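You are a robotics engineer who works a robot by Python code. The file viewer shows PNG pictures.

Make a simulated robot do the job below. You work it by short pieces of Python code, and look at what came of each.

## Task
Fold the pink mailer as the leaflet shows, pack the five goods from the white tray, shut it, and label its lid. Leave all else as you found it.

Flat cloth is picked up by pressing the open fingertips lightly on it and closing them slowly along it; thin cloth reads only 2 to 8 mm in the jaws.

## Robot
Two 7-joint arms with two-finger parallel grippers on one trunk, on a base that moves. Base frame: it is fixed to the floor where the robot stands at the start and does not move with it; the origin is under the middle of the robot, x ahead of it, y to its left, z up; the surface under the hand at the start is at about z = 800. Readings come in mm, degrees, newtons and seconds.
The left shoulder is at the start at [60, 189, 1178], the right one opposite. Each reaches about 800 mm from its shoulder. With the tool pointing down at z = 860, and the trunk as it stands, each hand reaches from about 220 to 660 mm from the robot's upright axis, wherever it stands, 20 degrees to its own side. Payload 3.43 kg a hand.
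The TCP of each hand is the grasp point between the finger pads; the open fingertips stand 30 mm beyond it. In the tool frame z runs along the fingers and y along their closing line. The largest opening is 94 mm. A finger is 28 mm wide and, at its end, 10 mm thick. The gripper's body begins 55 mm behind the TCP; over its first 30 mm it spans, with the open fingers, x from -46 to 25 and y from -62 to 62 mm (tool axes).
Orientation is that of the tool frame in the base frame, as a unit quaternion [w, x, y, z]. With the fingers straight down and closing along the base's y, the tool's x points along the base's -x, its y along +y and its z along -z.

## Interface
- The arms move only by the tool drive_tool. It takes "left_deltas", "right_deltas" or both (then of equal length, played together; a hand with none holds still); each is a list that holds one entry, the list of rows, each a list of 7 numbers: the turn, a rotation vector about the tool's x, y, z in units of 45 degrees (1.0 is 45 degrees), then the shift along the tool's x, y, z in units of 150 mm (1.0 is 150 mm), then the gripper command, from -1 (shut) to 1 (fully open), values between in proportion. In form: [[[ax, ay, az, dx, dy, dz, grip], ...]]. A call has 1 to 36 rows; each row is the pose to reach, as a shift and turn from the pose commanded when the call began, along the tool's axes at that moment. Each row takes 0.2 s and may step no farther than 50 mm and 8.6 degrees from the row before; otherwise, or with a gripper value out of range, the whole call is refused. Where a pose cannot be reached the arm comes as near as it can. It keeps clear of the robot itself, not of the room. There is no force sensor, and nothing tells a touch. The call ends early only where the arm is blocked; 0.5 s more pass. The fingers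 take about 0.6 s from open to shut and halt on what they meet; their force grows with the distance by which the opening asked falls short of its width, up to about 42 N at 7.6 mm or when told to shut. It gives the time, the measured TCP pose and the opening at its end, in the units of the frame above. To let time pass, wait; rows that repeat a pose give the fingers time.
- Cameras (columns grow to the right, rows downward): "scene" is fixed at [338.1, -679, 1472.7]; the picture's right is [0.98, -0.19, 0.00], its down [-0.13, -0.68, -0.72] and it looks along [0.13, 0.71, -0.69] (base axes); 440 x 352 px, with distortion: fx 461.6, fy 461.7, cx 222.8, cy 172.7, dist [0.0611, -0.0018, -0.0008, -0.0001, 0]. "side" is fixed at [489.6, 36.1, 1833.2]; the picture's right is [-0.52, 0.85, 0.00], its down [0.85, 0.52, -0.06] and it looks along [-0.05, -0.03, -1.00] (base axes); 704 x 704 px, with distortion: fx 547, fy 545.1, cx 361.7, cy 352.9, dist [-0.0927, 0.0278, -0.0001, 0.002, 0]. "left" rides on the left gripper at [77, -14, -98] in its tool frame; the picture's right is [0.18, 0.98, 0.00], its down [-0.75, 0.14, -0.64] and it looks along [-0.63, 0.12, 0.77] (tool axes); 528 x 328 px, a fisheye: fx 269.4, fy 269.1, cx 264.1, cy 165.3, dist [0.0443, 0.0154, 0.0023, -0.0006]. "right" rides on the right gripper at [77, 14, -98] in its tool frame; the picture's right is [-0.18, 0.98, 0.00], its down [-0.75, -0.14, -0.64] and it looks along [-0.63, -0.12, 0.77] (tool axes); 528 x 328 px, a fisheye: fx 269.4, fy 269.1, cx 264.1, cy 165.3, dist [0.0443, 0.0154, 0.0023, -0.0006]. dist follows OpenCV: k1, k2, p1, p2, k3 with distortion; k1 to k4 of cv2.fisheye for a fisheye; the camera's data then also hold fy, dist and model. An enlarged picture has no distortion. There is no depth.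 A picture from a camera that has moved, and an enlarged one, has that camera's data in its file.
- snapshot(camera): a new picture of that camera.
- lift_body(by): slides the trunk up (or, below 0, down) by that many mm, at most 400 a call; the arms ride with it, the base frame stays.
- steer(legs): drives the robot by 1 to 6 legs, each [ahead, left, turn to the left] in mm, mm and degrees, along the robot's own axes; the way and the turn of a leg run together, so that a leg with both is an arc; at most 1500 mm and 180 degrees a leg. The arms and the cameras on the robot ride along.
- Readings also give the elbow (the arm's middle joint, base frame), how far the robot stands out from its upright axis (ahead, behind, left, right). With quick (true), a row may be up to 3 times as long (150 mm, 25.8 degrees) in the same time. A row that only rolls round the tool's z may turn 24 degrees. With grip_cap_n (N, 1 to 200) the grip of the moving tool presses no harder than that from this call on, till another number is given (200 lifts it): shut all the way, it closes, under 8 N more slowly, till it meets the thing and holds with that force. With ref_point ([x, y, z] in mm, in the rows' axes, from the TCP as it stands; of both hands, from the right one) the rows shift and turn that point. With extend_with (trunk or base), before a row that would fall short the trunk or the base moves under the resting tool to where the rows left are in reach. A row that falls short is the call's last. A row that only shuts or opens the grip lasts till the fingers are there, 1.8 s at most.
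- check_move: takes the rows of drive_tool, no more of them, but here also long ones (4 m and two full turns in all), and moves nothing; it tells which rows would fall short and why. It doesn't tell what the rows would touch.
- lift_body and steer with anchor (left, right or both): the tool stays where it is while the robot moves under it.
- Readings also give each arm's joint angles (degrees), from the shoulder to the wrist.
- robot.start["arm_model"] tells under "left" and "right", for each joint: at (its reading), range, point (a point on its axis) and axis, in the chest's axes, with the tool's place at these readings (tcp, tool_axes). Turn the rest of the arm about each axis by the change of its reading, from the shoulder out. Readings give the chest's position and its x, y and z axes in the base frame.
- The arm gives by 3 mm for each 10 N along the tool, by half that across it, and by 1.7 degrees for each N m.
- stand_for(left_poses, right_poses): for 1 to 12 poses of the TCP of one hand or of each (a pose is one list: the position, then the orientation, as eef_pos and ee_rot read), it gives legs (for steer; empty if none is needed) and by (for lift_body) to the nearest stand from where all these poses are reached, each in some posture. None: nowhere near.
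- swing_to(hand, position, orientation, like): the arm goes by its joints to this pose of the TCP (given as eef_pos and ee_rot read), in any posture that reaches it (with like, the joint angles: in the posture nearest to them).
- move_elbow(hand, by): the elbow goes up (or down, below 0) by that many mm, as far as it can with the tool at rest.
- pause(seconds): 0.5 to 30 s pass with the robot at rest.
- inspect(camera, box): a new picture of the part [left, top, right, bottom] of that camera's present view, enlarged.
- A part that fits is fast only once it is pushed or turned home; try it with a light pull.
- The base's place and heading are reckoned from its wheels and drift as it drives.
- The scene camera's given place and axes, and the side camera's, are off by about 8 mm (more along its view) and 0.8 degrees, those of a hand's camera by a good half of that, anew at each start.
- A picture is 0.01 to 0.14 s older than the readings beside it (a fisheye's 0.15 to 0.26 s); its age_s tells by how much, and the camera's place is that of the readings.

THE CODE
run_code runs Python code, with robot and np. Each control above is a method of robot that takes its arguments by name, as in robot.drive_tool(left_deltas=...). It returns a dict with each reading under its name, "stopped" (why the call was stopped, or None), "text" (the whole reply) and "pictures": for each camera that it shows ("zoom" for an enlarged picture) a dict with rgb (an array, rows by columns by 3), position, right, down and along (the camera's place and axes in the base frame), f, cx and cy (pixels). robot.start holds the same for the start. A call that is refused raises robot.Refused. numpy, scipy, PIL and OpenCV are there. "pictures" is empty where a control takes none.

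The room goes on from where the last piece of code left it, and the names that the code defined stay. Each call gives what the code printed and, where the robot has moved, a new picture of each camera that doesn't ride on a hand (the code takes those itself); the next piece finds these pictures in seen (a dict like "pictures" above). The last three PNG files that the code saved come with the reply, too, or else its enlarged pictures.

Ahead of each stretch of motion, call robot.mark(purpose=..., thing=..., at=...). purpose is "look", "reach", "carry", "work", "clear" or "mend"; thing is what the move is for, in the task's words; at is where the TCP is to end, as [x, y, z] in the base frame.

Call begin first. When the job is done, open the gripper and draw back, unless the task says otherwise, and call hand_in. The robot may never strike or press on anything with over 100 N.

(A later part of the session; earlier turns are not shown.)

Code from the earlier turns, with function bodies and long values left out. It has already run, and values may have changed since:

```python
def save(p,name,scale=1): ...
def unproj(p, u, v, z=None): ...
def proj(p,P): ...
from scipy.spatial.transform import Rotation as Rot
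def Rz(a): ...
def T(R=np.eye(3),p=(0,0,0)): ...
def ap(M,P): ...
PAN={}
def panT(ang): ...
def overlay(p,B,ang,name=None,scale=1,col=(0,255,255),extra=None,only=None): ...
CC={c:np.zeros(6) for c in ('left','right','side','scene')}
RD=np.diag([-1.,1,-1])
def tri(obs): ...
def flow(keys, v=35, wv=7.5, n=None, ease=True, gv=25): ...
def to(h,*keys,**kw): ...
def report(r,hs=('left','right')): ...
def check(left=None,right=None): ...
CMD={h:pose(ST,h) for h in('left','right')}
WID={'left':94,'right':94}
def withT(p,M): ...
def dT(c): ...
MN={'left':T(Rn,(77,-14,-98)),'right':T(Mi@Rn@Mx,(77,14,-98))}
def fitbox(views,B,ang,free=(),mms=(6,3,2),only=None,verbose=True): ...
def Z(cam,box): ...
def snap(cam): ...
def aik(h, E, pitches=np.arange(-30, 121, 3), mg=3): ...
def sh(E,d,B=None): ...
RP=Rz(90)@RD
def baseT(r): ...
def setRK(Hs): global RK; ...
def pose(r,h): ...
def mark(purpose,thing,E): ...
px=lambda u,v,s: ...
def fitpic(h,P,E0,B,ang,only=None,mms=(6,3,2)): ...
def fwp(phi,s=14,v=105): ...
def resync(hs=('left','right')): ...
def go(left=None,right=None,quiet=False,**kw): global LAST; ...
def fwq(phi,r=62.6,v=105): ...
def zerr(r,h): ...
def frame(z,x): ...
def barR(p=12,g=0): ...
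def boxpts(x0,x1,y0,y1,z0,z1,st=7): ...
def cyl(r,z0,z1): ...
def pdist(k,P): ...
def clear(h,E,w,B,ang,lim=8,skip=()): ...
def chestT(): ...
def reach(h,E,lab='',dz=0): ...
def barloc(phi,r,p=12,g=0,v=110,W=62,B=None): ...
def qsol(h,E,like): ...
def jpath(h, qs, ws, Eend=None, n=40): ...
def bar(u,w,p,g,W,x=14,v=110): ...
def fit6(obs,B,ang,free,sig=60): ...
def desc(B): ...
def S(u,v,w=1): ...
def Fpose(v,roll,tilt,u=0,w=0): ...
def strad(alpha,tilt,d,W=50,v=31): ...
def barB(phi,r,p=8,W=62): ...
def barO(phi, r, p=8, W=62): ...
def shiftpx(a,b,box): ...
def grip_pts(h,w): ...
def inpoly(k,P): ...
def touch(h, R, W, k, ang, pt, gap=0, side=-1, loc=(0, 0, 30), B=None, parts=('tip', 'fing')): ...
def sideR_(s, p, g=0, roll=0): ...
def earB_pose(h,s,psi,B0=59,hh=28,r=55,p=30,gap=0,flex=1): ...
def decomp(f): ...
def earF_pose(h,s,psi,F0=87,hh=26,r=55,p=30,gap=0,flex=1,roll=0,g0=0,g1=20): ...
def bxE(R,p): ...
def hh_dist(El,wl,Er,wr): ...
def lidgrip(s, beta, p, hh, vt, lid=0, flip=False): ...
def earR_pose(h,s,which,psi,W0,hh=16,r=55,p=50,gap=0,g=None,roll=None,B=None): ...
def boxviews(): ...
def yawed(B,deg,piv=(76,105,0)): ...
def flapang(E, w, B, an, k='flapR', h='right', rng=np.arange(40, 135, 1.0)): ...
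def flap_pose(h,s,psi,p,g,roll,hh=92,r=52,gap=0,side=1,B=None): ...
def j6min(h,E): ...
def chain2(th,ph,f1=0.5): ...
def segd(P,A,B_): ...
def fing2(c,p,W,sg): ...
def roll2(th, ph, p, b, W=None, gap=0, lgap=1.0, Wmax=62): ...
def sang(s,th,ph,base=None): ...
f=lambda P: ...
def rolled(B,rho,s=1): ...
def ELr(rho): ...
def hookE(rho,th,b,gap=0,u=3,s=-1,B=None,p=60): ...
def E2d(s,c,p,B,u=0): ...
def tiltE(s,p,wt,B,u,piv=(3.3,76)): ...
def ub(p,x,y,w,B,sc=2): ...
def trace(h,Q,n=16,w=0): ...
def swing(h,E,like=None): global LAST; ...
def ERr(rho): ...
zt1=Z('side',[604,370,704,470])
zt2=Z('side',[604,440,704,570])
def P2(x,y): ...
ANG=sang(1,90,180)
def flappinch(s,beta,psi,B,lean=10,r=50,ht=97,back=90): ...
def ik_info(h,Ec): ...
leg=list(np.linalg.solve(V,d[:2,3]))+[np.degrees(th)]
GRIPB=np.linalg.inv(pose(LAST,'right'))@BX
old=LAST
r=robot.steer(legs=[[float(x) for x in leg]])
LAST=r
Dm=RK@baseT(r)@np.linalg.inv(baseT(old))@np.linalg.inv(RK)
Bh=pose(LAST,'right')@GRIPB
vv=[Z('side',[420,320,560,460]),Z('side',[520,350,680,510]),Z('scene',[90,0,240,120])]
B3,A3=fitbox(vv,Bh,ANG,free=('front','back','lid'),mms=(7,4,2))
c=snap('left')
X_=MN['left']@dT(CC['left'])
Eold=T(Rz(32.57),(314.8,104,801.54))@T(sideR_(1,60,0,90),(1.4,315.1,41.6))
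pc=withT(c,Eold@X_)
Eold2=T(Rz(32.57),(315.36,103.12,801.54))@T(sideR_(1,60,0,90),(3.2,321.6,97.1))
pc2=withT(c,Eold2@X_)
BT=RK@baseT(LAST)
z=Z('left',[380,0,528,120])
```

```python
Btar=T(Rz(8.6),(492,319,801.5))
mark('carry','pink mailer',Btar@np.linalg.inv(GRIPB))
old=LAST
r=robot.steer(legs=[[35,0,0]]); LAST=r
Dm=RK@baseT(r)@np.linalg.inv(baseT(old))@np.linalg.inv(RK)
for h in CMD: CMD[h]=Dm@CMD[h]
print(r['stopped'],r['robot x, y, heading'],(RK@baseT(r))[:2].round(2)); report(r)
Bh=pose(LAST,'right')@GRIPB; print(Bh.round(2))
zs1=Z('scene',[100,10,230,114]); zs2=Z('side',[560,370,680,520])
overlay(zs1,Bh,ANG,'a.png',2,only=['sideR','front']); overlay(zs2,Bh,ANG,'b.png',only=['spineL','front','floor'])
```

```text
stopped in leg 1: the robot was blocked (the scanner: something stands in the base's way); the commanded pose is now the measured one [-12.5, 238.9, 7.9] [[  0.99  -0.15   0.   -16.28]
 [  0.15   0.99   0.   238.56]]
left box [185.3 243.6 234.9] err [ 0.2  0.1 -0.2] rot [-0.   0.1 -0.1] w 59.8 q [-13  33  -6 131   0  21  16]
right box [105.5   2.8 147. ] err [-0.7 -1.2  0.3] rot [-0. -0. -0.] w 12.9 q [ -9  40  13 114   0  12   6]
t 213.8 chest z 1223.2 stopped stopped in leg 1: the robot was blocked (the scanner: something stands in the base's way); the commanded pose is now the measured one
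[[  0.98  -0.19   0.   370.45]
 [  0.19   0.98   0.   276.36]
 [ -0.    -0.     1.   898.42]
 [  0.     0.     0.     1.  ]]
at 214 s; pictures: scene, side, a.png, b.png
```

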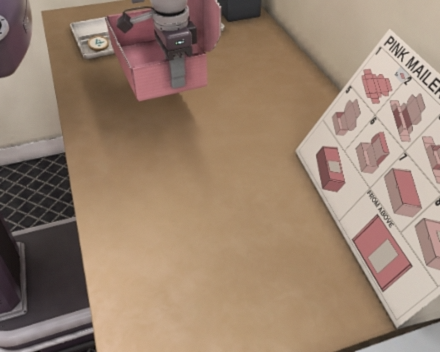

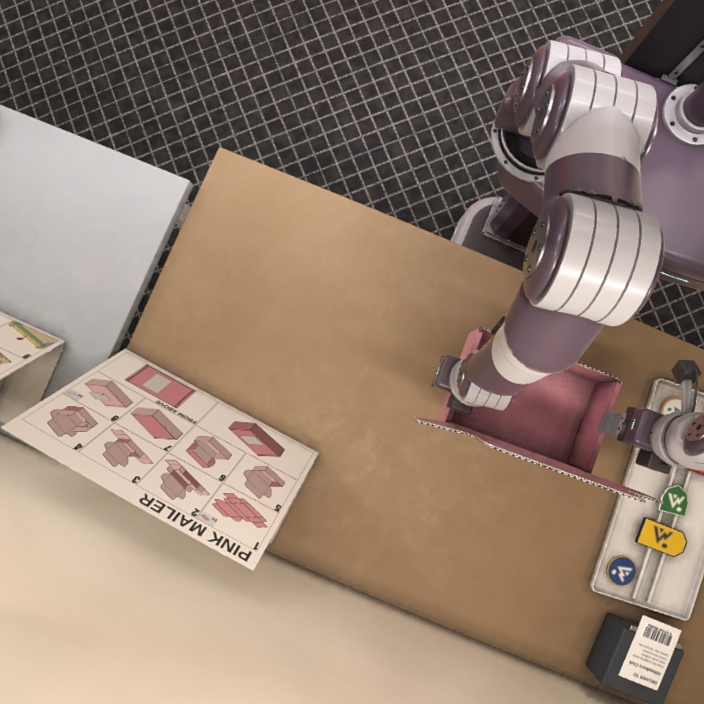

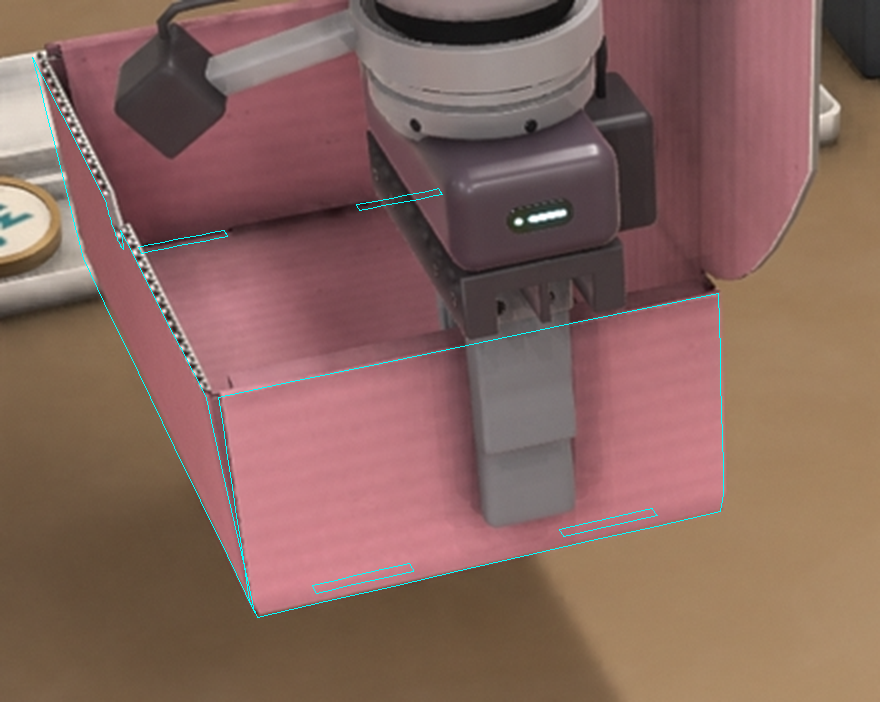

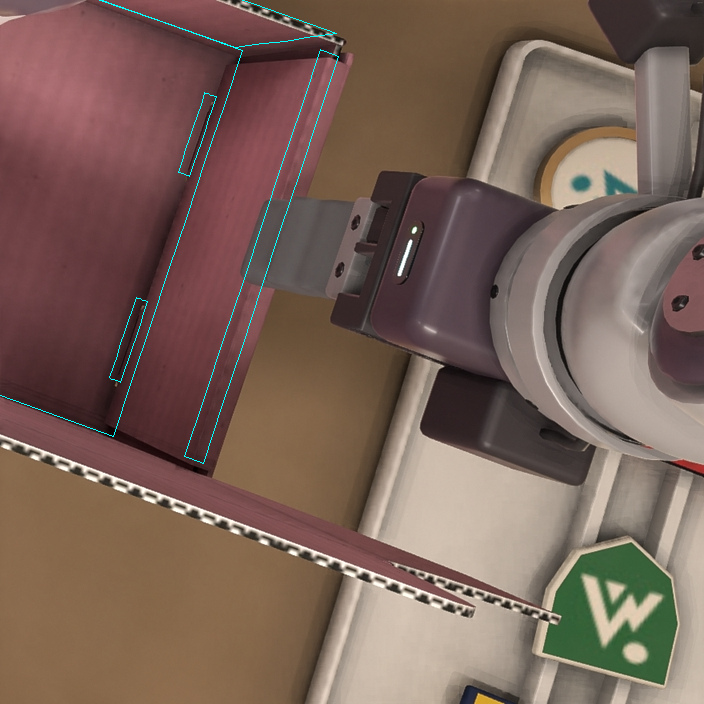

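```python
resync(); WID['right']=0; WID['left']=60
decomp(aik)
for dz in (-200,-150,-100,-50,0,50):
  s_=''
  for tilt in (0,1,2,3,4,6):
    t_=np.radians(tilt); R=Rz(20)@frame((np.sin(t_),0,-np.cos(t_)),(-1,0,0))
    E=T(R,np.array([535,629,803])-30*R[:,2]); o=aik('left',np.linalg.inv(T(np.eye(3),(0,0,dz))@chestT())@E)
    s_+=' %d:%s'%(tilt,min([round(x[1][5]) for x in o if x[1][5]>0],default=None))
  print(dz,s_)
Er=np.linalg.inv(RK)@T(Rz(11)@frame((0,0,-1),(0,1,0)),(535,629,833)); q=Rot.from_matrix(Er[:3,:3]).as_quat()
print(robot.stand_for(left_poses=[[*map(float,Er[:3,3]),float(q[3]),float(q[0]),float(q[1]),float(q[2])]])['text'])
```

```text
aik : ZERO h BINARY_ UNPACK_2 E0, P0 AM h BINARY_ a np array + NULL|self a 'range' BINARY_ CALL1 rg, h 'left' bool(==) to L1 1 to L2 -1 s1 np linalg inv + NULL|self E0 CALL1 np r_ P0 5 BINARY_ 1 BUILD_T2 BINARY_ @ Wl, E Wl @ None 3 BINARY_ P0 1 BINARY_ - Wp np degrees + NULL|self np arctan2 + NULL|self Wp 1 BINARY_ Wp 0 BINARY_ CALL2 CALL1 az np hypot + NULL|self Wp 0 BINARY_ Wp 1 BINARY_ CALL2 rr P0 2 BINARY_ P0 1 BINARY_ - P0 3 BINARY_ P0 2 BINARY_ - P0 5 BINARY_ P0 3 BINARY_ - BUILD_L3 l, l GET_ITE v SWAP2 BUILD_L0 SWAP2 GET_ITE to L4 v np hypot + NULL|self v 0 BINARY_ v 2 BINARY_ CALL2 LIST_AP2 to L3 END_FOR POP_TOP L v l GET_ITE v SWAP2 BUILD_L0 SWAP2 GET_ITE to L6 v np degrees + NULL|self np arctan2 + NULL|self v 0 BINARY_ v 2 BINARY_ CALL2 CALL1 LIST_AP2 to L5 END_FOR POP_TOP a0 v BUILD_L0 out pitches GET_ITE EXTENDE3 to L17 pt 180 pt - th3 rr, L 2 BINARY_ np sin + NULL|self np radians + NULL|self th3 CALL1 CALL1 * - ex Wp 2 BINARY_ L 2 BINARY_ np cos + NULL|self np radians + NULL|self th3 CALL1 CALL1 * - ez np hypot + NULL|self ex ez CALL2 d d d * L 0 BINARY_ 2 ** - L 1 BINARY_ 2 ** - 2 L 0 BINARY_ * L 1 BINARY_ * / c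 abs + NULL c CALL1 1 bool(>) to L8 to L7 np arccos + NULL|self c CALL1 b np degrees + NULL|self np arctan2 + NULL|self ex ez CALL2 np arctan2 + NULL|self L 1 BINARY_ np sin + NULL|self b CALL1 * L 0 BINARY_ L 1 BINARY_ np cos + NULL|self b CALL1 * + CALL2 - CALL1 th1 th1 np degrees + NULL|self b CALL1 + th2 th1 a0 0 BINARY_ - q2 th2 a0 1 BINARY_ - q2 - q3 th3 

-200  0:None 1:None 2:None 3:None 4:None 6:50
-150  0:None 1:None 2:None 3:50 4:49 6:44
-100  0:None 1:52 2:51 3:47 4:46 6:41
-50  0:None 1:49 2:48 3:44 4:43 6:38
0  0:None 1:52 2:48 3:44 4:43 6:38
50  0:None 1:None 2:None 3:50 4:46 6:41
legs: [[75.0, 75.0, 0.0]]
by: -200.0
at 214 s; pictures: scene, side
```

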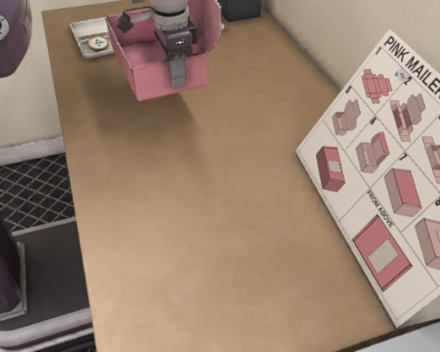

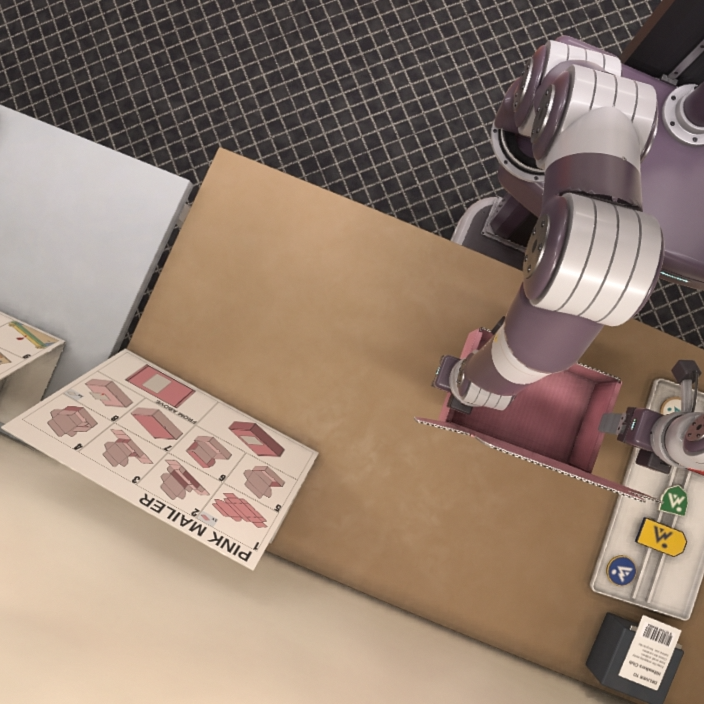

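```python
zl=Z('left',[380,0,528,120])
obs={'rail1 front':((zt1,640,192),(zl,403,259)),'tray corner':((zt1,365,82),(zl,140,148)),
'red a':((zt2,400,30),(zl,83,667)),'red b':((zt2,378,103),(zl,46,746)),'red c':((zt2,636,200),(zl,293,797)),'red tip':((zt2,673,158),(zl,348,747)),'red d':((zt2,662,126),(zl,336,714)),
'green tip':((zt2,479,242),(zl,120,857)),'green br':((zt2,518,411),(zl,120,985)),'green r':((zt2,526,288),(zl,151,881)),
'cream dot':((zt1,454,277),(zl,167,411)),'cream tip':((zt1,567,312),(zl,273,434)),'cream a':((zt1,488,259),(zl,208,380)),'cream b':((zt1,478,351),(zl,173,494))}
for k,v in obs.items():
    X,res=tri([(v[0][0],v[0][1:]),(v[1][0],P2(*v[1][1:]))]); print(k,X.round(1),res, unproj(v[0][0],*v[0][1:],z=817).round(1), unproj(zl,*P2(*v[1][1:]),z=817).round(1))
```

```text
rail1 front [163.8 618.2 761.6] [0.8, 0.8] [181.6 587.4 817. ] [178.  583.6 817. ]
tray corner [184.2 515.9 791.7] [3.4, 3.4] [194.4 506.1 817. ] [187.5 504.1 817. ]
red a [290.7 583.1 808.3] [1.0, 1.0] [292.1 579.5 817. ] [290.3 576.5 817. ]
red b [317.4 589.9 807.1] [0.7, 0.7] [318.8 585.3 817. ] [315.9 582.8 817. ]
red c [299.2 687.4 807.6] [0.4, 0.4] [301.3 680.9 817. ] [298.  679.1 817. ]
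red tip [278.2 694.6 803. ] [0.5, 0.5] [281.4 685.1 817. ] [277.3 682.  817. ]
red d [270.  688.6 795.7] [1.3, 1.3] [273.5 676.3 817. ] [270.5 668.2 817. ]
green tip [341.9 645.7 807.1] [0.3, 0.3] [343.2 640.1 817. ] [339.7 637.5 817. ]
green br [387.4 683.9 812.1] [0.1, 0.1] [388.  680.7 817. ] [385.5 679.5 817. ]
green r [346.9 671.6 800.1] [1.1, 1.1] [348.7 662.3 817. ] [343.2 655.9 817. ]
cream dot [222.7 566.5 789.7] [1.5, 1.5] [229.4 554.1 817. ] [226.3 550.4 817. ]
cream tip [215.2 599.3 791.9] [0.5, 0.5] [221.6 586.1 817. ] [219.1 582.9 817. ]
cream a [210.4 578.1 779. ] [1.4, 1.4] [220.  559.9 817. ] [216.5 555.7 817. ]
cream b [239.6 579.4 797.6] [0.8, 0.8] [244.  569.9 817. ] [241.2 567.2 817. ]
at 214 s; pictures: 624_zoom.png
```

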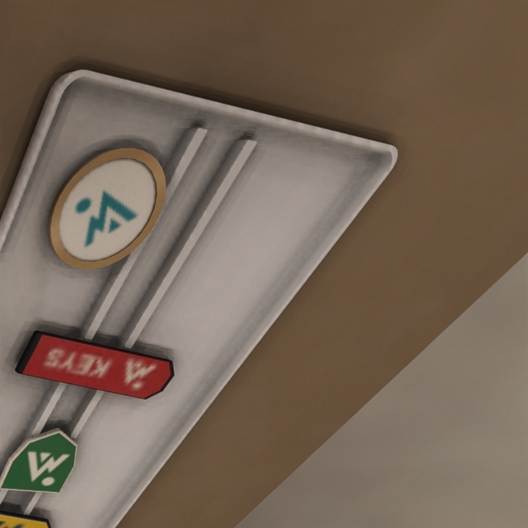

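```python
Dk=T(np.eye(3),(3,3,0)); RK=Dk@RK
for h in CMD: CMD[h]=Dk@CMD[h]
BT=RK@baseT(LAST); HD=np.degrees(np.arctan2(BT[1,0],BT[0,0])); print(BT[:2,3],HD)
Btar=BT@T(np.eye(3),(465,0,801.54)); print(Btar[:3,3])
ERt=Btar@np.linalg.inv(GRIPB)
cream=unproj(zt1,504,297,z=813); print(cream)
TA=11.3
def down(yaw,tilt=0,tdir=0):
    # camera toward the direction yaw (base angle), tool down, tilted by tilt toward tdir
    R=frame((0,0,-1),(np.cos(np.radians(yaw)),np.sin(np.radians(yaw)),0))
    ax=np.array([np.sin(np.radians(tdir)),-np.cos(np.radians(tdir)),0])
    return Rot.from_rotvec(np.radians(tilt)*ax).as_matrix()@R
for yaw in (TA+90,TA-90,TA+180):
    reach('left',T(down(yaw),cream+(0,0,21)),'cream %d'%yaw); reach('left',T(down(yaw,1.5,20),(537,632,833)),'blue %d'%yaw)
    reach('left',T(down(yaw),ap(Btar,(0,-60,35))),'box %d'%yaw)
```

```text
[-13.28 241.56] 8.627460652211015
[446.46 311.31 801.54]
[225.98 571.   813.  ]
   cream 101  | pos p9..12 [   2    2 -114]>[   1    5 -113] | neg7- p-12..6 [   0  -19 -112]>[  -3   -1 -109]
   blue 101  | pos p57..60 [  0  48 -99]>[  0  51 -99]
   box 101  | pos p36..57 [  0  29 -56]>[  0  50 -56]
   cream -78  | pos p9..12 [ 2  2 66]>[ 1  5 67] | neg7+ p-12..6 [  0 -19  68]>[-3 -1 71]
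   blue -78  | pos p57..60 [ 0 48 81]>[ 0 51 81]
   box -78  | pos p36..57 [  0  29 124]>[  0  50 124]
   cream 191  | pos p9..12 [  2   2 -24]>[  1   5 -23] | neg7- p-12..6 [  0 -19 -22]>[ -3  -1 -19]
   blue 191  | pos p57..60 [ 0 48 -9]>[ 0 51 -9]
   box 191  | pos p36..57 [ 0 29 34]>[ 0 50 34]
at 214 s; pictures: none, as the robot has not moved
```

```python
GR=np.array([unproj(zt2,x,y,z=816) for x,y in ((479,242),(526,288),(534,340),(518,411),(376,375),(389,298),(420,259))]); print(GR.round(1))
gc=GR.mean(0); ER=CMD['right']
Eg=T(down(TA+180),(gc[0],gc[1],893))
pr=to('right',(sh(ERt,(-8,-3,45),Btar),0),(sh(ERt,(0,0,10),Btar),0),v=22)+[(sh(ERt,(0,0,4),Btar),0),(sh(ERt,(0,0,1),Btar),0),(sh(ERt,(0,0,-0.8),Btar),0)]
pl=to('left',(T(down(TA+180),(gc[0]+8,gc[1]-70,985)),68),(Eg,72),v=34)
print(len(pl),len(pr)); check(left=pl,right=pr)
mark('carry','pink mailer',ERt)
go(left=pl,right=pr)
BX=pose(LAST,'right')@GRIPB; print(BX.round(3))
zs1=Z('scene',[130,30,260,134]); zs2=Z('side',[440,350,640,550])
overlay(zs1,Btar,ANG,'a.png',2,only=['sideR','front']); overlay(zs2,Btar,ANG,'b.png',only=['spineL','front','floor','spineR']); save(snap('left'),'c.png',2)
```

```text
[[343.  640.7 816. ]
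 [348.6 662.9 816. ]
 [363.1 674.2 816. ]
 [387.8 681.3 816. ]
 [402.9 631.9 816. ]
 [376.9 622.7 816. ]
 [359.1 625.5 816. ]]
10 10
10 rows: every row is in reach
left box [338.  430.3  92.7] err [-0.6  0.5  1.2] rot [0.1 0.1 0.1] w 71.8 q [ 23  61  -1 103   0  17 -20]
right box [183.7  -7.4  49.8] err [ 0.6 -0.3  0.8] rot [-0.1 -0.   0.2] w 12.9 q [-10  63  11  89   0  16   9]
t 217.4 chest z 1222.9 stopped None
[[  0.99  -0.15  -0.   446.84]
 [  0.15   0.99   0.   311.28]
 [  0.    -0.     1.   801.39]
 [  0.     0.     0.     1.  ]]
at 217 s; pictures: scene, side, a.png, b.png, c.png
```

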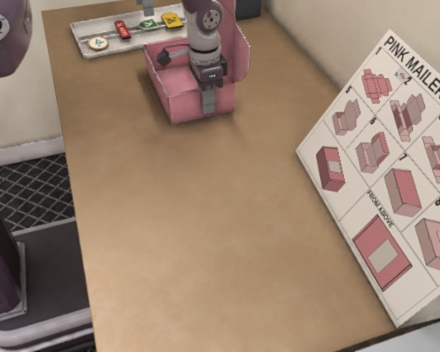

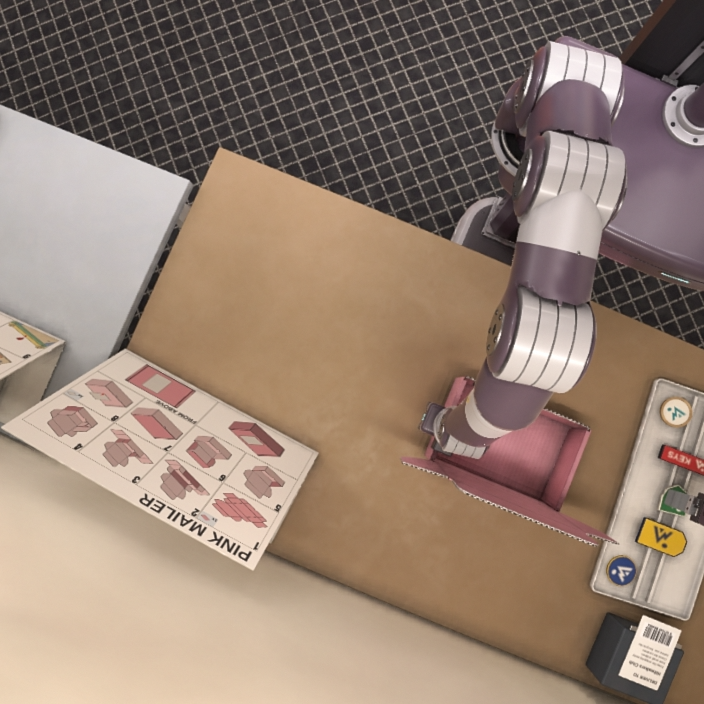

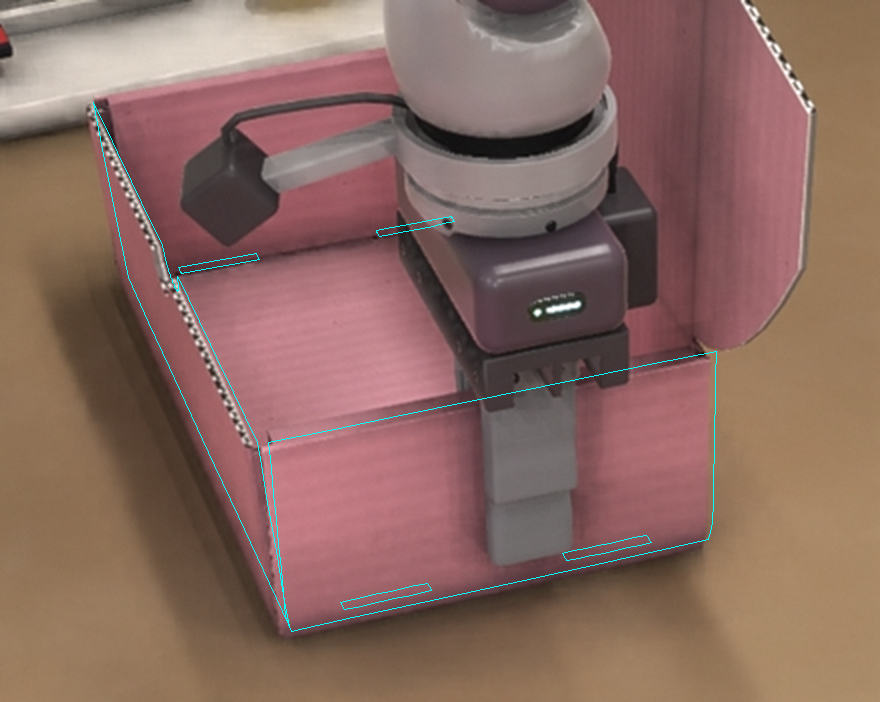

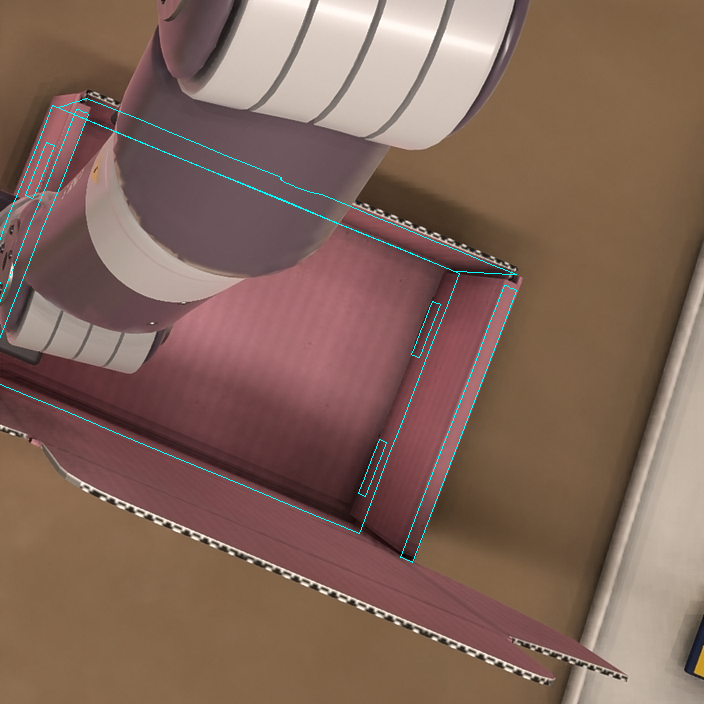

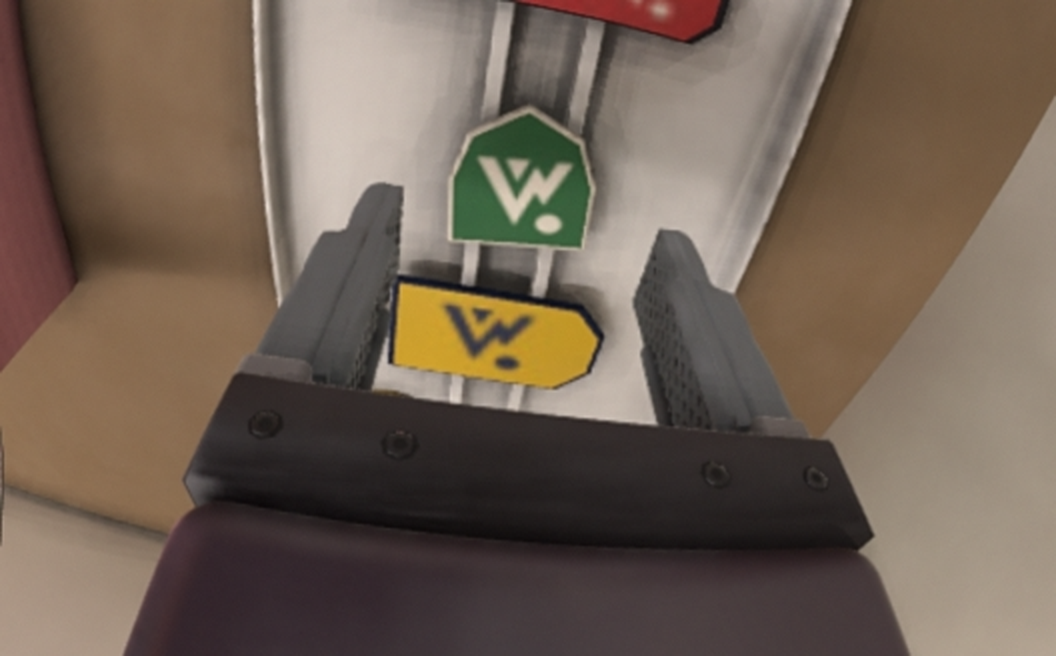

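```python
import inspect as _insp
Bi=np.linalg.inv(BX)
print(np.round(BX,3))
print('CMD',{h:np.round(CMD[h],2).tolist() for h in CMD}, WID)
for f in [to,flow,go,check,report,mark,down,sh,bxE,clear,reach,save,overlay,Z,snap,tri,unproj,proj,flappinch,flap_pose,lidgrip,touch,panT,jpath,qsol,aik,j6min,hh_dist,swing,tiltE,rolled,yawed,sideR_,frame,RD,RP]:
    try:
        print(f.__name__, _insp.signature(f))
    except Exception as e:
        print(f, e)
print(ANG); print(PAN.keys() if hasattr(PAN,'keys') else PAN)
ps=snap('side'); save(ps,'s.png',1.5)
pl=snap('left'); save(pl,'l.png',2)
pc=snap('scene'); save(pc,'c.png',2)
```

```text
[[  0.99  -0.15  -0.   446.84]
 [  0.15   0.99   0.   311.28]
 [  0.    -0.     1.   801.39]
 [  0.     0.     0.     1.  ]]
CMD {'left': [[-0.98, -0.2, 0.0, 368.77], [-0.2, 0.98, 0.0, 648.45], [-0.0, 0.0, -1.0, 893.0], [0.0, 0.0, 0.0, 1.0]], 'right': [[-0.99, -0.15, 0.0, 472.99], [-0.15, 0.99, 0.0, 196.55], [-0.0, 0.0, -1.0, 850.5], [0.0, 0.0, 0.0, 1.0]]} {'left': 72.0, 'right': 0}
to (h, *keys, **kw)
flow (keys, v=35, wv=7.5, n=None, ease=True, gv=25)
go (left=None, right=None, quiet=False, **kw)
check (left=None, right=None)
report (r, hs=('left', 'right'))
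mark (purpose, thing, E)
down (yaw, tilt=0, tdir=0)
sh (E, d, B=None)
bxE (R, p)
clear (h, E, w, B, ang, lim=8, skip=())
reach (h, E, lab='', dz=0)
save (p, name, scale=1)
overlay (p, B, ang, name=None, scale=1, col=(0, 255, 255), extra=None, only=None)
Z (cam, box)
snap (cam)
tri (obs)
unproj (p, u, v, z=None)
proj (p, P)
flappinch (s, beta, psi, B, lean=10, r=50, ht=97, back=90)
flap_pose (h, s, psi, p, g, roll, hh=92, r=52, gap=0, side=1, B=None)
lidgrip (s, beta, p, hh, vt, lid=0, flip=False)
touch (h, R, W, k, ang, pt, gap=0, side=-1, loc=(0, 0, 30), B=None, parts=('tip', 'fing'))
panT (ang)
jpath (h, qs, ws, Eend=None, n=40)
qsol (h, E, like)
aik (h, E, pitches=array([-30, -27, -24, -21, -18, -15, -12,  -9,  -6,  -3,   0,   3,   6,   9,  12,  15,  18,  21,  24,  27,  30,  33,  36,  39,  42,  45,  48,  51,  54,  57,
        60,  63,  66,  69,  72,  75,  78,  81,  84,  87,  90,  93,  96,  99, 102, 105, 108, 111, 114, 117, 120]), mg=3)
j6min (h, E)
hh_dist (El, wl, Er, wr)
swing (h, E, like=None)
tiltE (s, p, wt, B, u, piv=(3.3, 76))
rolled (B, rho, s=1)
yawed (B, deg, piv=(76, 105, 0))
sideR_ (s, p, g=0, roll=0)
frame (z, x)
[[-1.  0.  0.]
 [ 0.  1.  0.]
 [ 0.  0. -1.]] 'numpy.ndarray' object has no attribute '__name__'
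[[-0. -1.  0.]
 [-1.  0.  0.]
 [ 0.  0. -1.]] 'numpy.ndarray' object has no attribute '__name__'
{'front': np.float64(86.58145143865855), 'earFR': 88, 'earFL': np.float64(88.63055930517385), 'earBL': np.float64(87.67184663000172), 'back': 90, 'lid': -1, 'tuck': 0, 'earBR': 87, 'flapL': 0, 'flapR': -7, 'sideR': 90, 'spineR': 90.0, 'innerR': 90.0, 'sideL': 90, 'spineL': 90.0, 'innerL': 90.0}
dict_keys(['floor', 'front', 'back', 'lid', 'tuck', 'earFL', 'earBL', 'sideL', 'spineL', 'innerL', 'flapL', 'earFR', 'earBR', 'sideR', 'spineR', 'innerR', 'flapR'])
at 217 s; pictures: s.png, l.png, c.png
```

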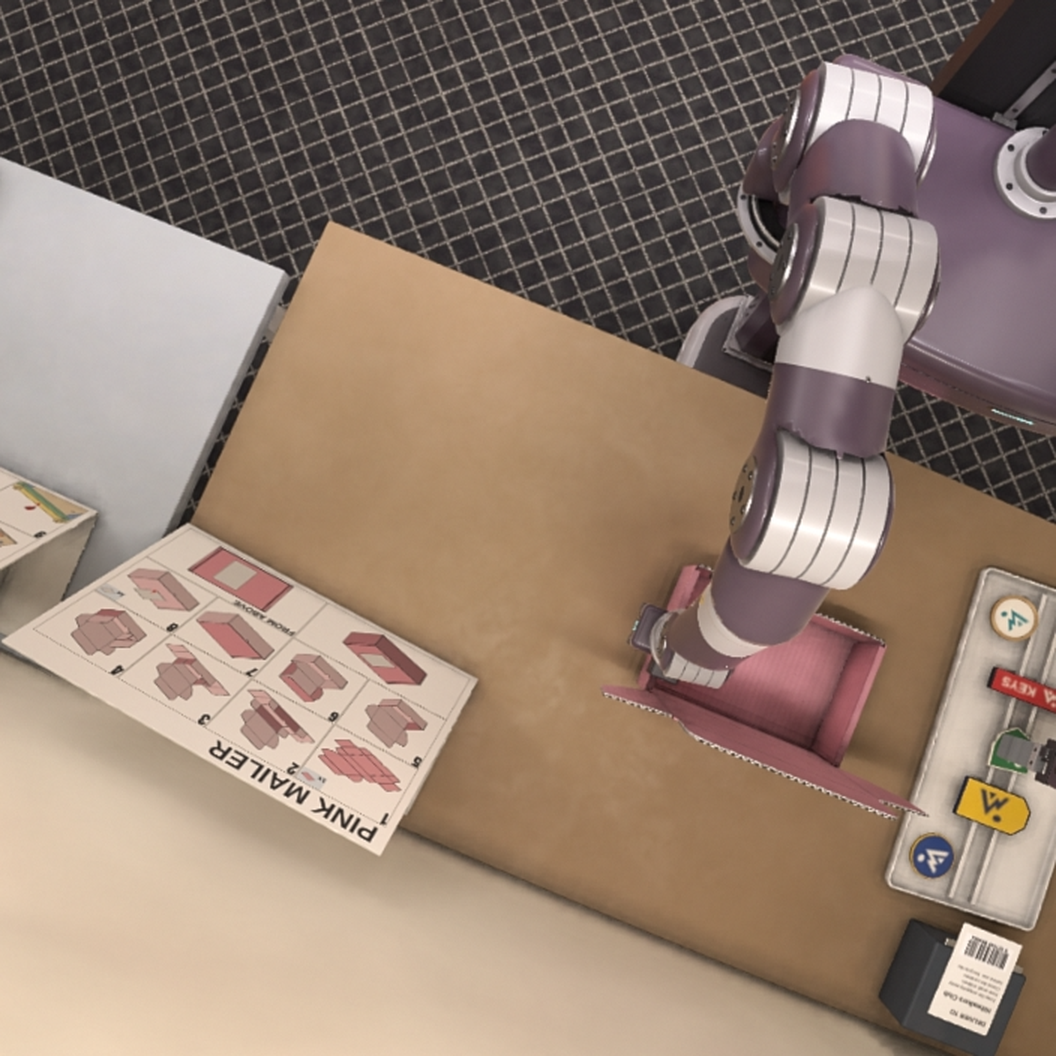

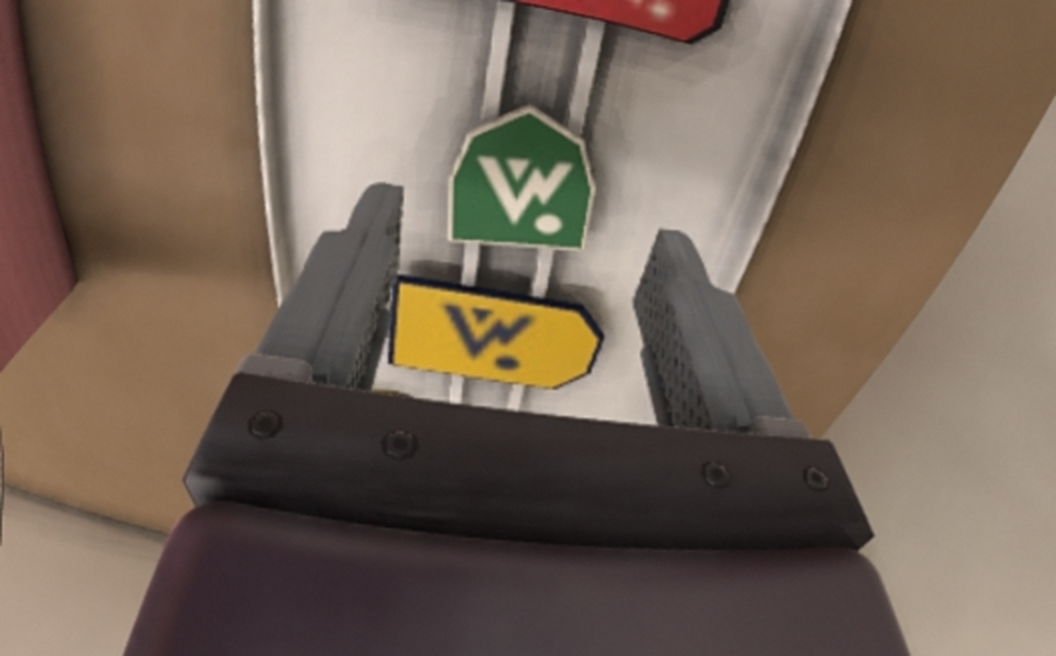

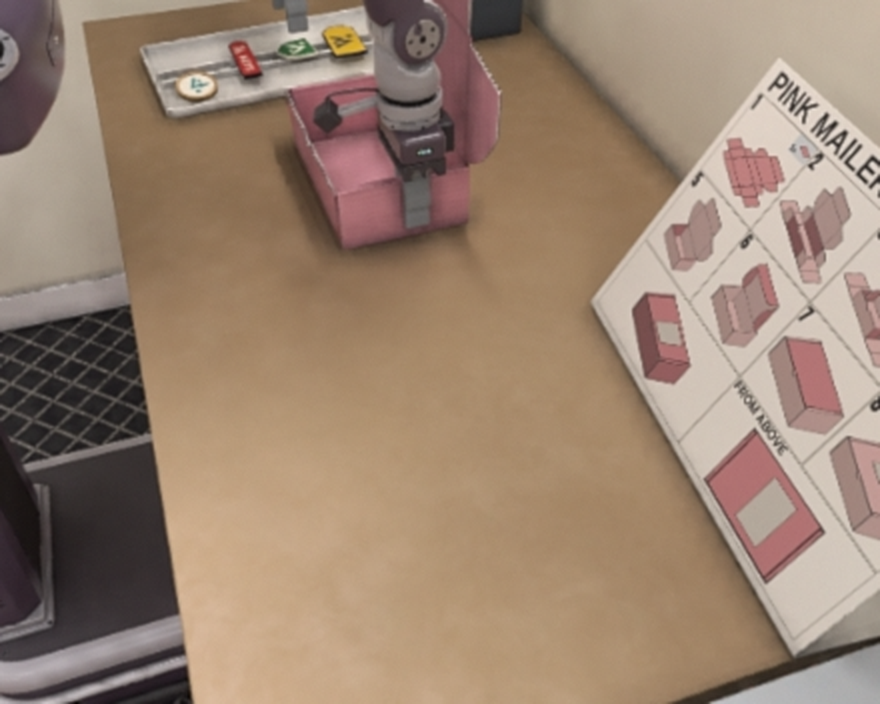

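```python
for f in [to,flow,go,check,down,sh,bxE]:
    print('=====',f.__name__)
    try:
        decomp(f)
    except Exception as e:
        print(e)
zl=Z('side',[0,330,330,590]); 
from PIL import Image
Image.fromarray(zl['rgb']).rotate(180).save('leaf.png')
```

```text
===== to
to : flow + NULL CMD h BINARY_ WID h BINARY_ BUILD_T2 BUILD_L1 list + NULL keys CALL1 + BUILD_T1 BUILD_M0 kw DICT_ME1 CALL_FU1 RETURN_

===== flow
flow : zip + NULL keys None -1 BINARY_ keys 1 None BINARY_ CALL2 GET_ITE a b SWAP3 BUILD_L0 SWAP2 GET_ITE to L2 UNPACK_2 a, b max + NULL dist + NULL a 0 BINARY_ b 0 BINARY_ CALL2 0 BINARY_ v / dist + NULL a 0 BINARY_ b 0 BINARY_ CALL2 1 BINARY_ wv / abs + NULL a 1 BINARY_ b 1 BINARY_ - CALL1 gv / 0.05 CALL4 LIST_AP2 to L1 END_FOR POP_TOP d a b np r_ 0 np cumsum + NULL|self d CALL1 BUILD_T2 BINARY_ s PchipInterpolator + NULL s np array + NULL|self keys GET_ITE k SWAP2 BUILD_L0 SWAP2 GET_ITE to L4 k, k 0 BINARY_ None 3 BUILD_S2 3 BUILD_T2 BINARY_ LIST_AP2 to L3 END_FOR POP_TOP SWAP2 k CALL1 CALL2 Pp Slerp + NULL s Rot from_matrix + NULL|self keys GET_ITE k SWAP2 BUILD_L0 SWAP2 GET_ITE to L6 k, k 0 BINARY_ None 3 BUILD_S2 None 3 BUILD_S2 BUILD_T2 BINARY_ LIST_AP2 to L5 END_FOR POP_TOP SWAP2 k CALL1 CALL2 Rr n COPY1 TO_BOOL to L9 POP_TOP int + NULL np ceil + NULL|self s -1 BINARY_ ease TO_BOOL to L7 1.0 to L8 0 + CALL1 CALL1 N NOP ease TO_BOOL to L11 N 2 bool(>) to L11 np ones + NULL|self N CALL1 sp 0.6 sp 0 STORE_S 0.4 sp -1 STORE_S np cumsum + NULL|self sp CALL1 sp sum + NULL|self CALL0 / s -1 BINARY_ * t to L12 np arange + NULL|self 1 N 1 + CALL2 N / s -1 BINARY_ * t np minimum + NULL|self t, s -1 BINARY_ CALL2 t t GET_ITE x k SWAP3 BUILD_L0 SWAP2 GET_ITE to L16 x T + NULL Rr x CALL1 as_matrix + NULL|self CALL0 Pp x CALL1 CALL2 float + NULL np interp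 + NULL|self x s, keys GET_ITE k SWAP2 BUILD_L0 SWAP2 GET_ITE to L15 k, k 1 BINARY_ LIST_AP2 to L14 END_FOR POP_TOP SWAP2 k CALL3 CALL1 

===== go
go : 'left' left BUILD_T2 'right' right BUILD_T2 BUILD_T2 GET_ITE h p SWAP3 BUILD_M0 SWAP2 GET_ITE to L3 UNPACK_2 h, p p TO_BOOL to L2 to L1 h list + NULL p CALL1 MAP_ADD2 to L1 END_FOR POP_TOP P h p max + NULL <code object <genexpr> at 0x7f6d04869630, file "<string>", line 9> MAKE_FU P values + NULL|self CALL0 GET_ITE CALL0 CALL1 n P GET_ITE to L5 h, P h COPY2 COPY2 BINARY_ P, h BINARY_ -1 BINARY_ BUILD_L1 n len + NULL P, h BINARY_ CALL1 - * += SWAP3 SWAP2 STORE_S to L4 END_FOR POP_TOP int + NULL np ceil + NULL|self n 36 / CALL1 CALL1 nc int + NULL np ceil + NULL|self n, nc / CALL1 CALL1 sz range + NULL 0 n, sz CALL3 GET_ITE to L15 i P GET_ITE h SWAP2 BUILD_M0 SWAP2 GET_ITE to L8 h, h '_deltas' + rows_of + NULL CMD h BINARY_ P, h BINARY_ i, i sz + BINARY_ CALL2 BUILD_L1 MAP_ADD2 to L7 END_FOR POP_TOP a h robot drive_tool () BUILD_M0 a DICT_ME1 kw DICT_ME1 CALL_FU1 r, r LAST P GET_ITE to L10 h, P h BINARY_ i, i sz + BINARY_ -1 BINARY_ UNPACK_2 CMD h STORE_S WID h STORE_S to L9 END_FOR POP_TOP r 'stopped' BINARY_ TO_BOOL to L11 'short' r 'text' BINARY_ CONTAIN0 to L11 to L6 print + NULL '!!' r 'stopped' BINARY_ r 'text' BINARY_ split + NULL|self '\n' CALL1 GET_ITE l SWAP2 BUILD_L0 SWAP2 GET_ITE to L14 l 'short' l CONTAIN0 to L13 to L12 l LIST_AP2 to L12 END_FOR POP_TOP SWAP2 l CALL3 POP_TOP report + NULL r, P CALL2 POP_TOP resync + NULL P CALL1 POP_TOP RuntimeError + NULL 'stopped' CALL1 RAISE_V1 END_FOR POP_TOP quiet TO_BOOL to L16 report + NULL r CALL1 POP_TOP r RETURN_ SWAP2 POP

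===== check
check : 'left' left BUILD_T2 'right' right BUILD_T2 BUILD_T2 GET_ITE h p SWAP3 BUILD_M0 SWAP2 GET_ITE to L3 UNPACK_2 h, p p TO_BOOL to L2 to L1 h list + NULL p CALL1 MAP_ADD2 to L1 END_FOR POP_TOP P h p max + NULL <code object <genexpr> at 0x7f6d04983330, file "<string>", line 49> MAKE_FU P values + NULL|self CALL0 GET_ITE CALL0 CALL1 n P GET_ITE to L5 h, P h COPY2 COPY2 BINARY_ P, h BINARY_ -1 BINARY_ BUILD_L1 n len + NULL P, h BINARY_ CALL1 - * += SWAP3 SWAP2 STORE_S to L4 END_FOR POP_TOP np unique + NULL|self np linspace + NULL|self 0 n 1 - min + NULL n 36 CALL2 CALL3 round + NULL|self CALL0 astype + NULL|self int CALL1 CALL1 idx robot check_move () BUILD_M0 P GET_ITE h i SWAP3 BUILD_M0 SWAP2 GET_ITE to L9 h, h '_deltas' + rows_of + NULL CMD h BINARY_ idx GET_ITE i SWAP2 BUILD_L0 SWAP2 GET_ITE to L8 i, P h BINARY_ i BINARY_ LIST_AP2 to L7 END_FOR POP_TOP SWAP2 i CALL2 BUILD_L1 MAP_ADD2 to L6 END_FOR POP_TOP SWAP3 i h DICT_ME1 CALL_FU1 r print + NULL n 'rows:' r 'text' BINARY_ None 700 BINARY_ CALL3 POP_TOP None SWAP2 POP_TOP SWAP3 p h RERAISE0 SWAP2 POP_TOP SWAP2 i RERAISE0 SWAP2 POP_TOP SWAP3 i h RERAISE0

===== down
down : frame + NULL (0, 0, -1) np cos + NULL|self np radians + NULL|self yaw CALL1 CALL1 np sin + NULL|self np radians + NULL|self yaw CALL1 CALL1 0 BUILD_T3 CALL2 R np array + NULL|self np sin + NULL|self np radians + NULL|self tdir CALL1 CALL1 np cos + NULL|self np radians + NULL|self tdir CALL1 CALL1 UNARY_N 0 BUILD_L3 CALL1 ax Rot from_rotvec + NULL|self np radians + NULL|self tilt CALL1 ax * CALL1 as_matrix + NULL|self CALL0 R @ RETURN_

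===== sh
sh : B to L1 BX to L2 B B T + NULL E None 3 BUILD_S2 None 3 BUILD_S2 BUILD_T2 BINARY_ E None 3 BUILD_S2 3 BUILD_T2 BINARY_ B None 3 BUILD_S2 None 3 BUILD_S2 BUILD_T2 BINARY_ np array + NULL|self d float CALL2 @ + CALL2 RETURN_

===== bxE
bxE : BX T + NULL R, p CALL2 @ RETURN_
at 217 s; pictures: leaf.png
```

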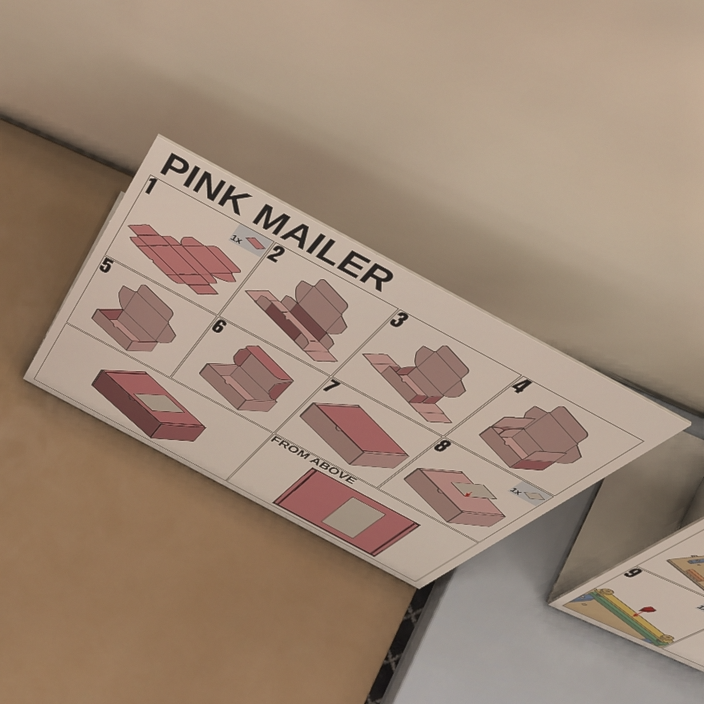

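```python
import numpy as np
def U(p,pts,z,s=2):
    return np.array([unproj(p,(x+0.5)/s-0.5,(y+0.5)/s-0.5,z=z) for x,y in pts])
g=U(pl,[(530,105),(467,133),(448,175),(449,240),(585,249),(596,188),(583,138)],816)
print(np.round(g,1)); print(np.round(np.array(GR),1))
y=U(pl,[(398,277),(390,365),(556,389),(598,370),(604,337),(581,303)],819)
print(np.round(y,1))
rd=U(pl,[(690,43),(720,28),(520,3)],820); print(np.round(rd,1))
print(np.round(pose(LAST,'left'),2))
zg=Z('left',[180,20,340,210]); save(zg,'zg.png',1)
Eh=pose(LAST,'left')
print(np.round([ap(np.linalg.inv(Eh),q) for q in g],1))
```

```text
[[342.3 639.8 816. ]
 [359.6 623.1 816. ]
 [377.4 621.8 816. ]
 [403.7 630.4 816. ]
 [388.  681.7 816. ]
 [362.4 674.3 816. ]
 [346.4 661.6 816. ]]
[[343.  640.7 816. ]
 [348.6 662.9 816. ]
 [363.1 674.2 816. ]
 [387.8 681.3 816. ]
 [402.9 631.9 816. ]
 [376.9 622.7 816. ]
 [359.1 625.5 816. ]]
[[425.9 615.5 819. ]
 [475.8 623.1 819. ]
 [461.9 701.4 819. ]
 [443.3 714.7 819. ]
 [424.2 708.  819. ]
 [410.9 690.5 819. ]]
[[300.4 678.9 820. ]
 [291.4 685.6 820. ]
 [311.  623.9 820. ]]
[[ -0.98  -0.2   -0.   367.98]
 [ -0.2    0.98  -0.   648.53]
 [  0.     0.    -1.   894.2 ]
 [  0.     0.     0.     1.  ]]
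[[ 26.8  -3.5  78.3]
 [ 13.1 -23.3  78.2]
 [ -4.1 -28.1  78.2]
 [-31.5 -24.9  78.1]
 [-26.3  28.6  78.2]
 [  0.2  26.3  78.2]
 [ 18.4  17.1  78.2]]
at 217 s; pictures: zg.png
```

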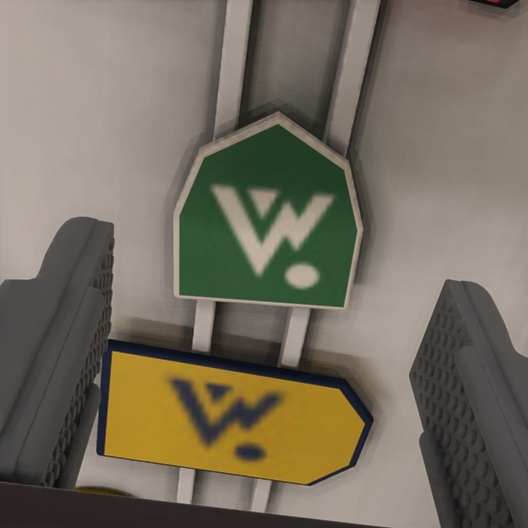

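```python
Egrip=T(down(197),(378.9,650.6,837))
Efp,an=flappinch(-1,91,-7,BX,lean=0,r=52,ht=97)
print(np.round(Bi@Efp,2),an)
Rw=sh(Efp,(-15,-35,85))
R0=CMD['right']
R1=sh(R0,(0,0,75))
R2=bxE((Bi@R0)[:3,:3]@Rz(0)[:3,:3] if False else (Bi@R0)[:3,:3],(5,-150,190))
import scipy.spatial.transform as sst
def mixR(A,B,f):
    return A@sst.Rotation.from_rotvec(f*sst.Rotation.from_matrix(A.T@B).as_rotvec()).as_matrix()
R2=T(mixR(R0[:3,:3],Rw[:3,:3],0.45),ap(BX,(10,-165,205)))
pr=[(R0,32),(R0,32)]+flow([(R0,32),(R1,32),(R2,34),(Rw,40)],v=40,wv=16)
print(len(pr))
def steps(E0,P):
    out=[];E=E0
    for Ei,w in P:
        d=np.linalg.inv(E)@Ei
        rv=np.degrees(sst.Rotation.from_matrix(d[:3,:3]).as_rotvec())
        out.append((round(float(np.linalg.norm(d[:3,3])),0),round(float(np.linalg.norm(rv)),1)));E=Ei
    return out
print(steps(R0,pr))
for E,w in pr: print(np.round(ap(Bi,E[:3,3])),clear('right',E,w,BX,ANG,lim=10))
plft=to('left',(Egrip,70),v=20)
plft+=[(Egrip,70)]+[(Egrip,0)]*5
print(len(plft))
check(plft,pr)
```

```text
[[   0.12   -0.99   -0.02   84.72]
 [  -0.99   -0.12   -0.   -160.71]
 [  -0.      0.02   -1.    203.54]
 [   0.      0.      0.      1.  ]] {'front': np.float64(86.58145143865855), 'earFR': 88, 'earFL': np.float64(88.63055930517385), 'earBL': np.float64(87.67184663000172), 'back': 90, 'lid': -1, 'tuck': 0, 'earBR': 87, 'flapL': 0, 'flapR': -7, 'sideR': 90, 'spineR': 90.0, 'innerR': 90.0, 'sideL': 90, 'spineL': 90.0, 'innerL': 90.0}
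18
[(0.0, 0.0), (0.0, 0.0), (14.0, 0.0), (22.0, 0.0), (21.0, 0.0), (19.0, 0.5), (18.0, 8.5), (19.0, 8.5), (20.0, 8.5), (19.0, 8.5), (17.0, 8.5), (16.0, 8.5), (16.0, 8.5), (17.0, 8.5), (18.0, 8.5), (18.0, 8.5), (19.0, 8.5), (8.0, 3.4)]
[   8. -117.   49.] fing+/spineR 9, fing+/innerR 9, fing-/earBR 10
[   8. -117.   49.] fing+/spineR 9, fing+/innerR 9, fing-/earBR 10
[   8. -117.   63.] fing+/spineR 9, fing+/innerR 9
[   8. -117.   85.] 
[   8. -117.  106.] 
[   8. -117.  125.] 
[   8. -122.  142.] 
[   8. -131.  159.] 
[   8. -144.  174.] 
[   8. -156.  189.] 
[  10. -164.  204.] 
[  13. -170.  218.] 
[  19. -176.  232.] 
[  28. -181.  245.] 
[  38. -186.  259.] 
[  50. -191.  271.] 
[  64. -195.  284.] 
[  70. -196.  289.] 
10
18 rows: every row is in reach
at 217 s; pictures: scene, side
```

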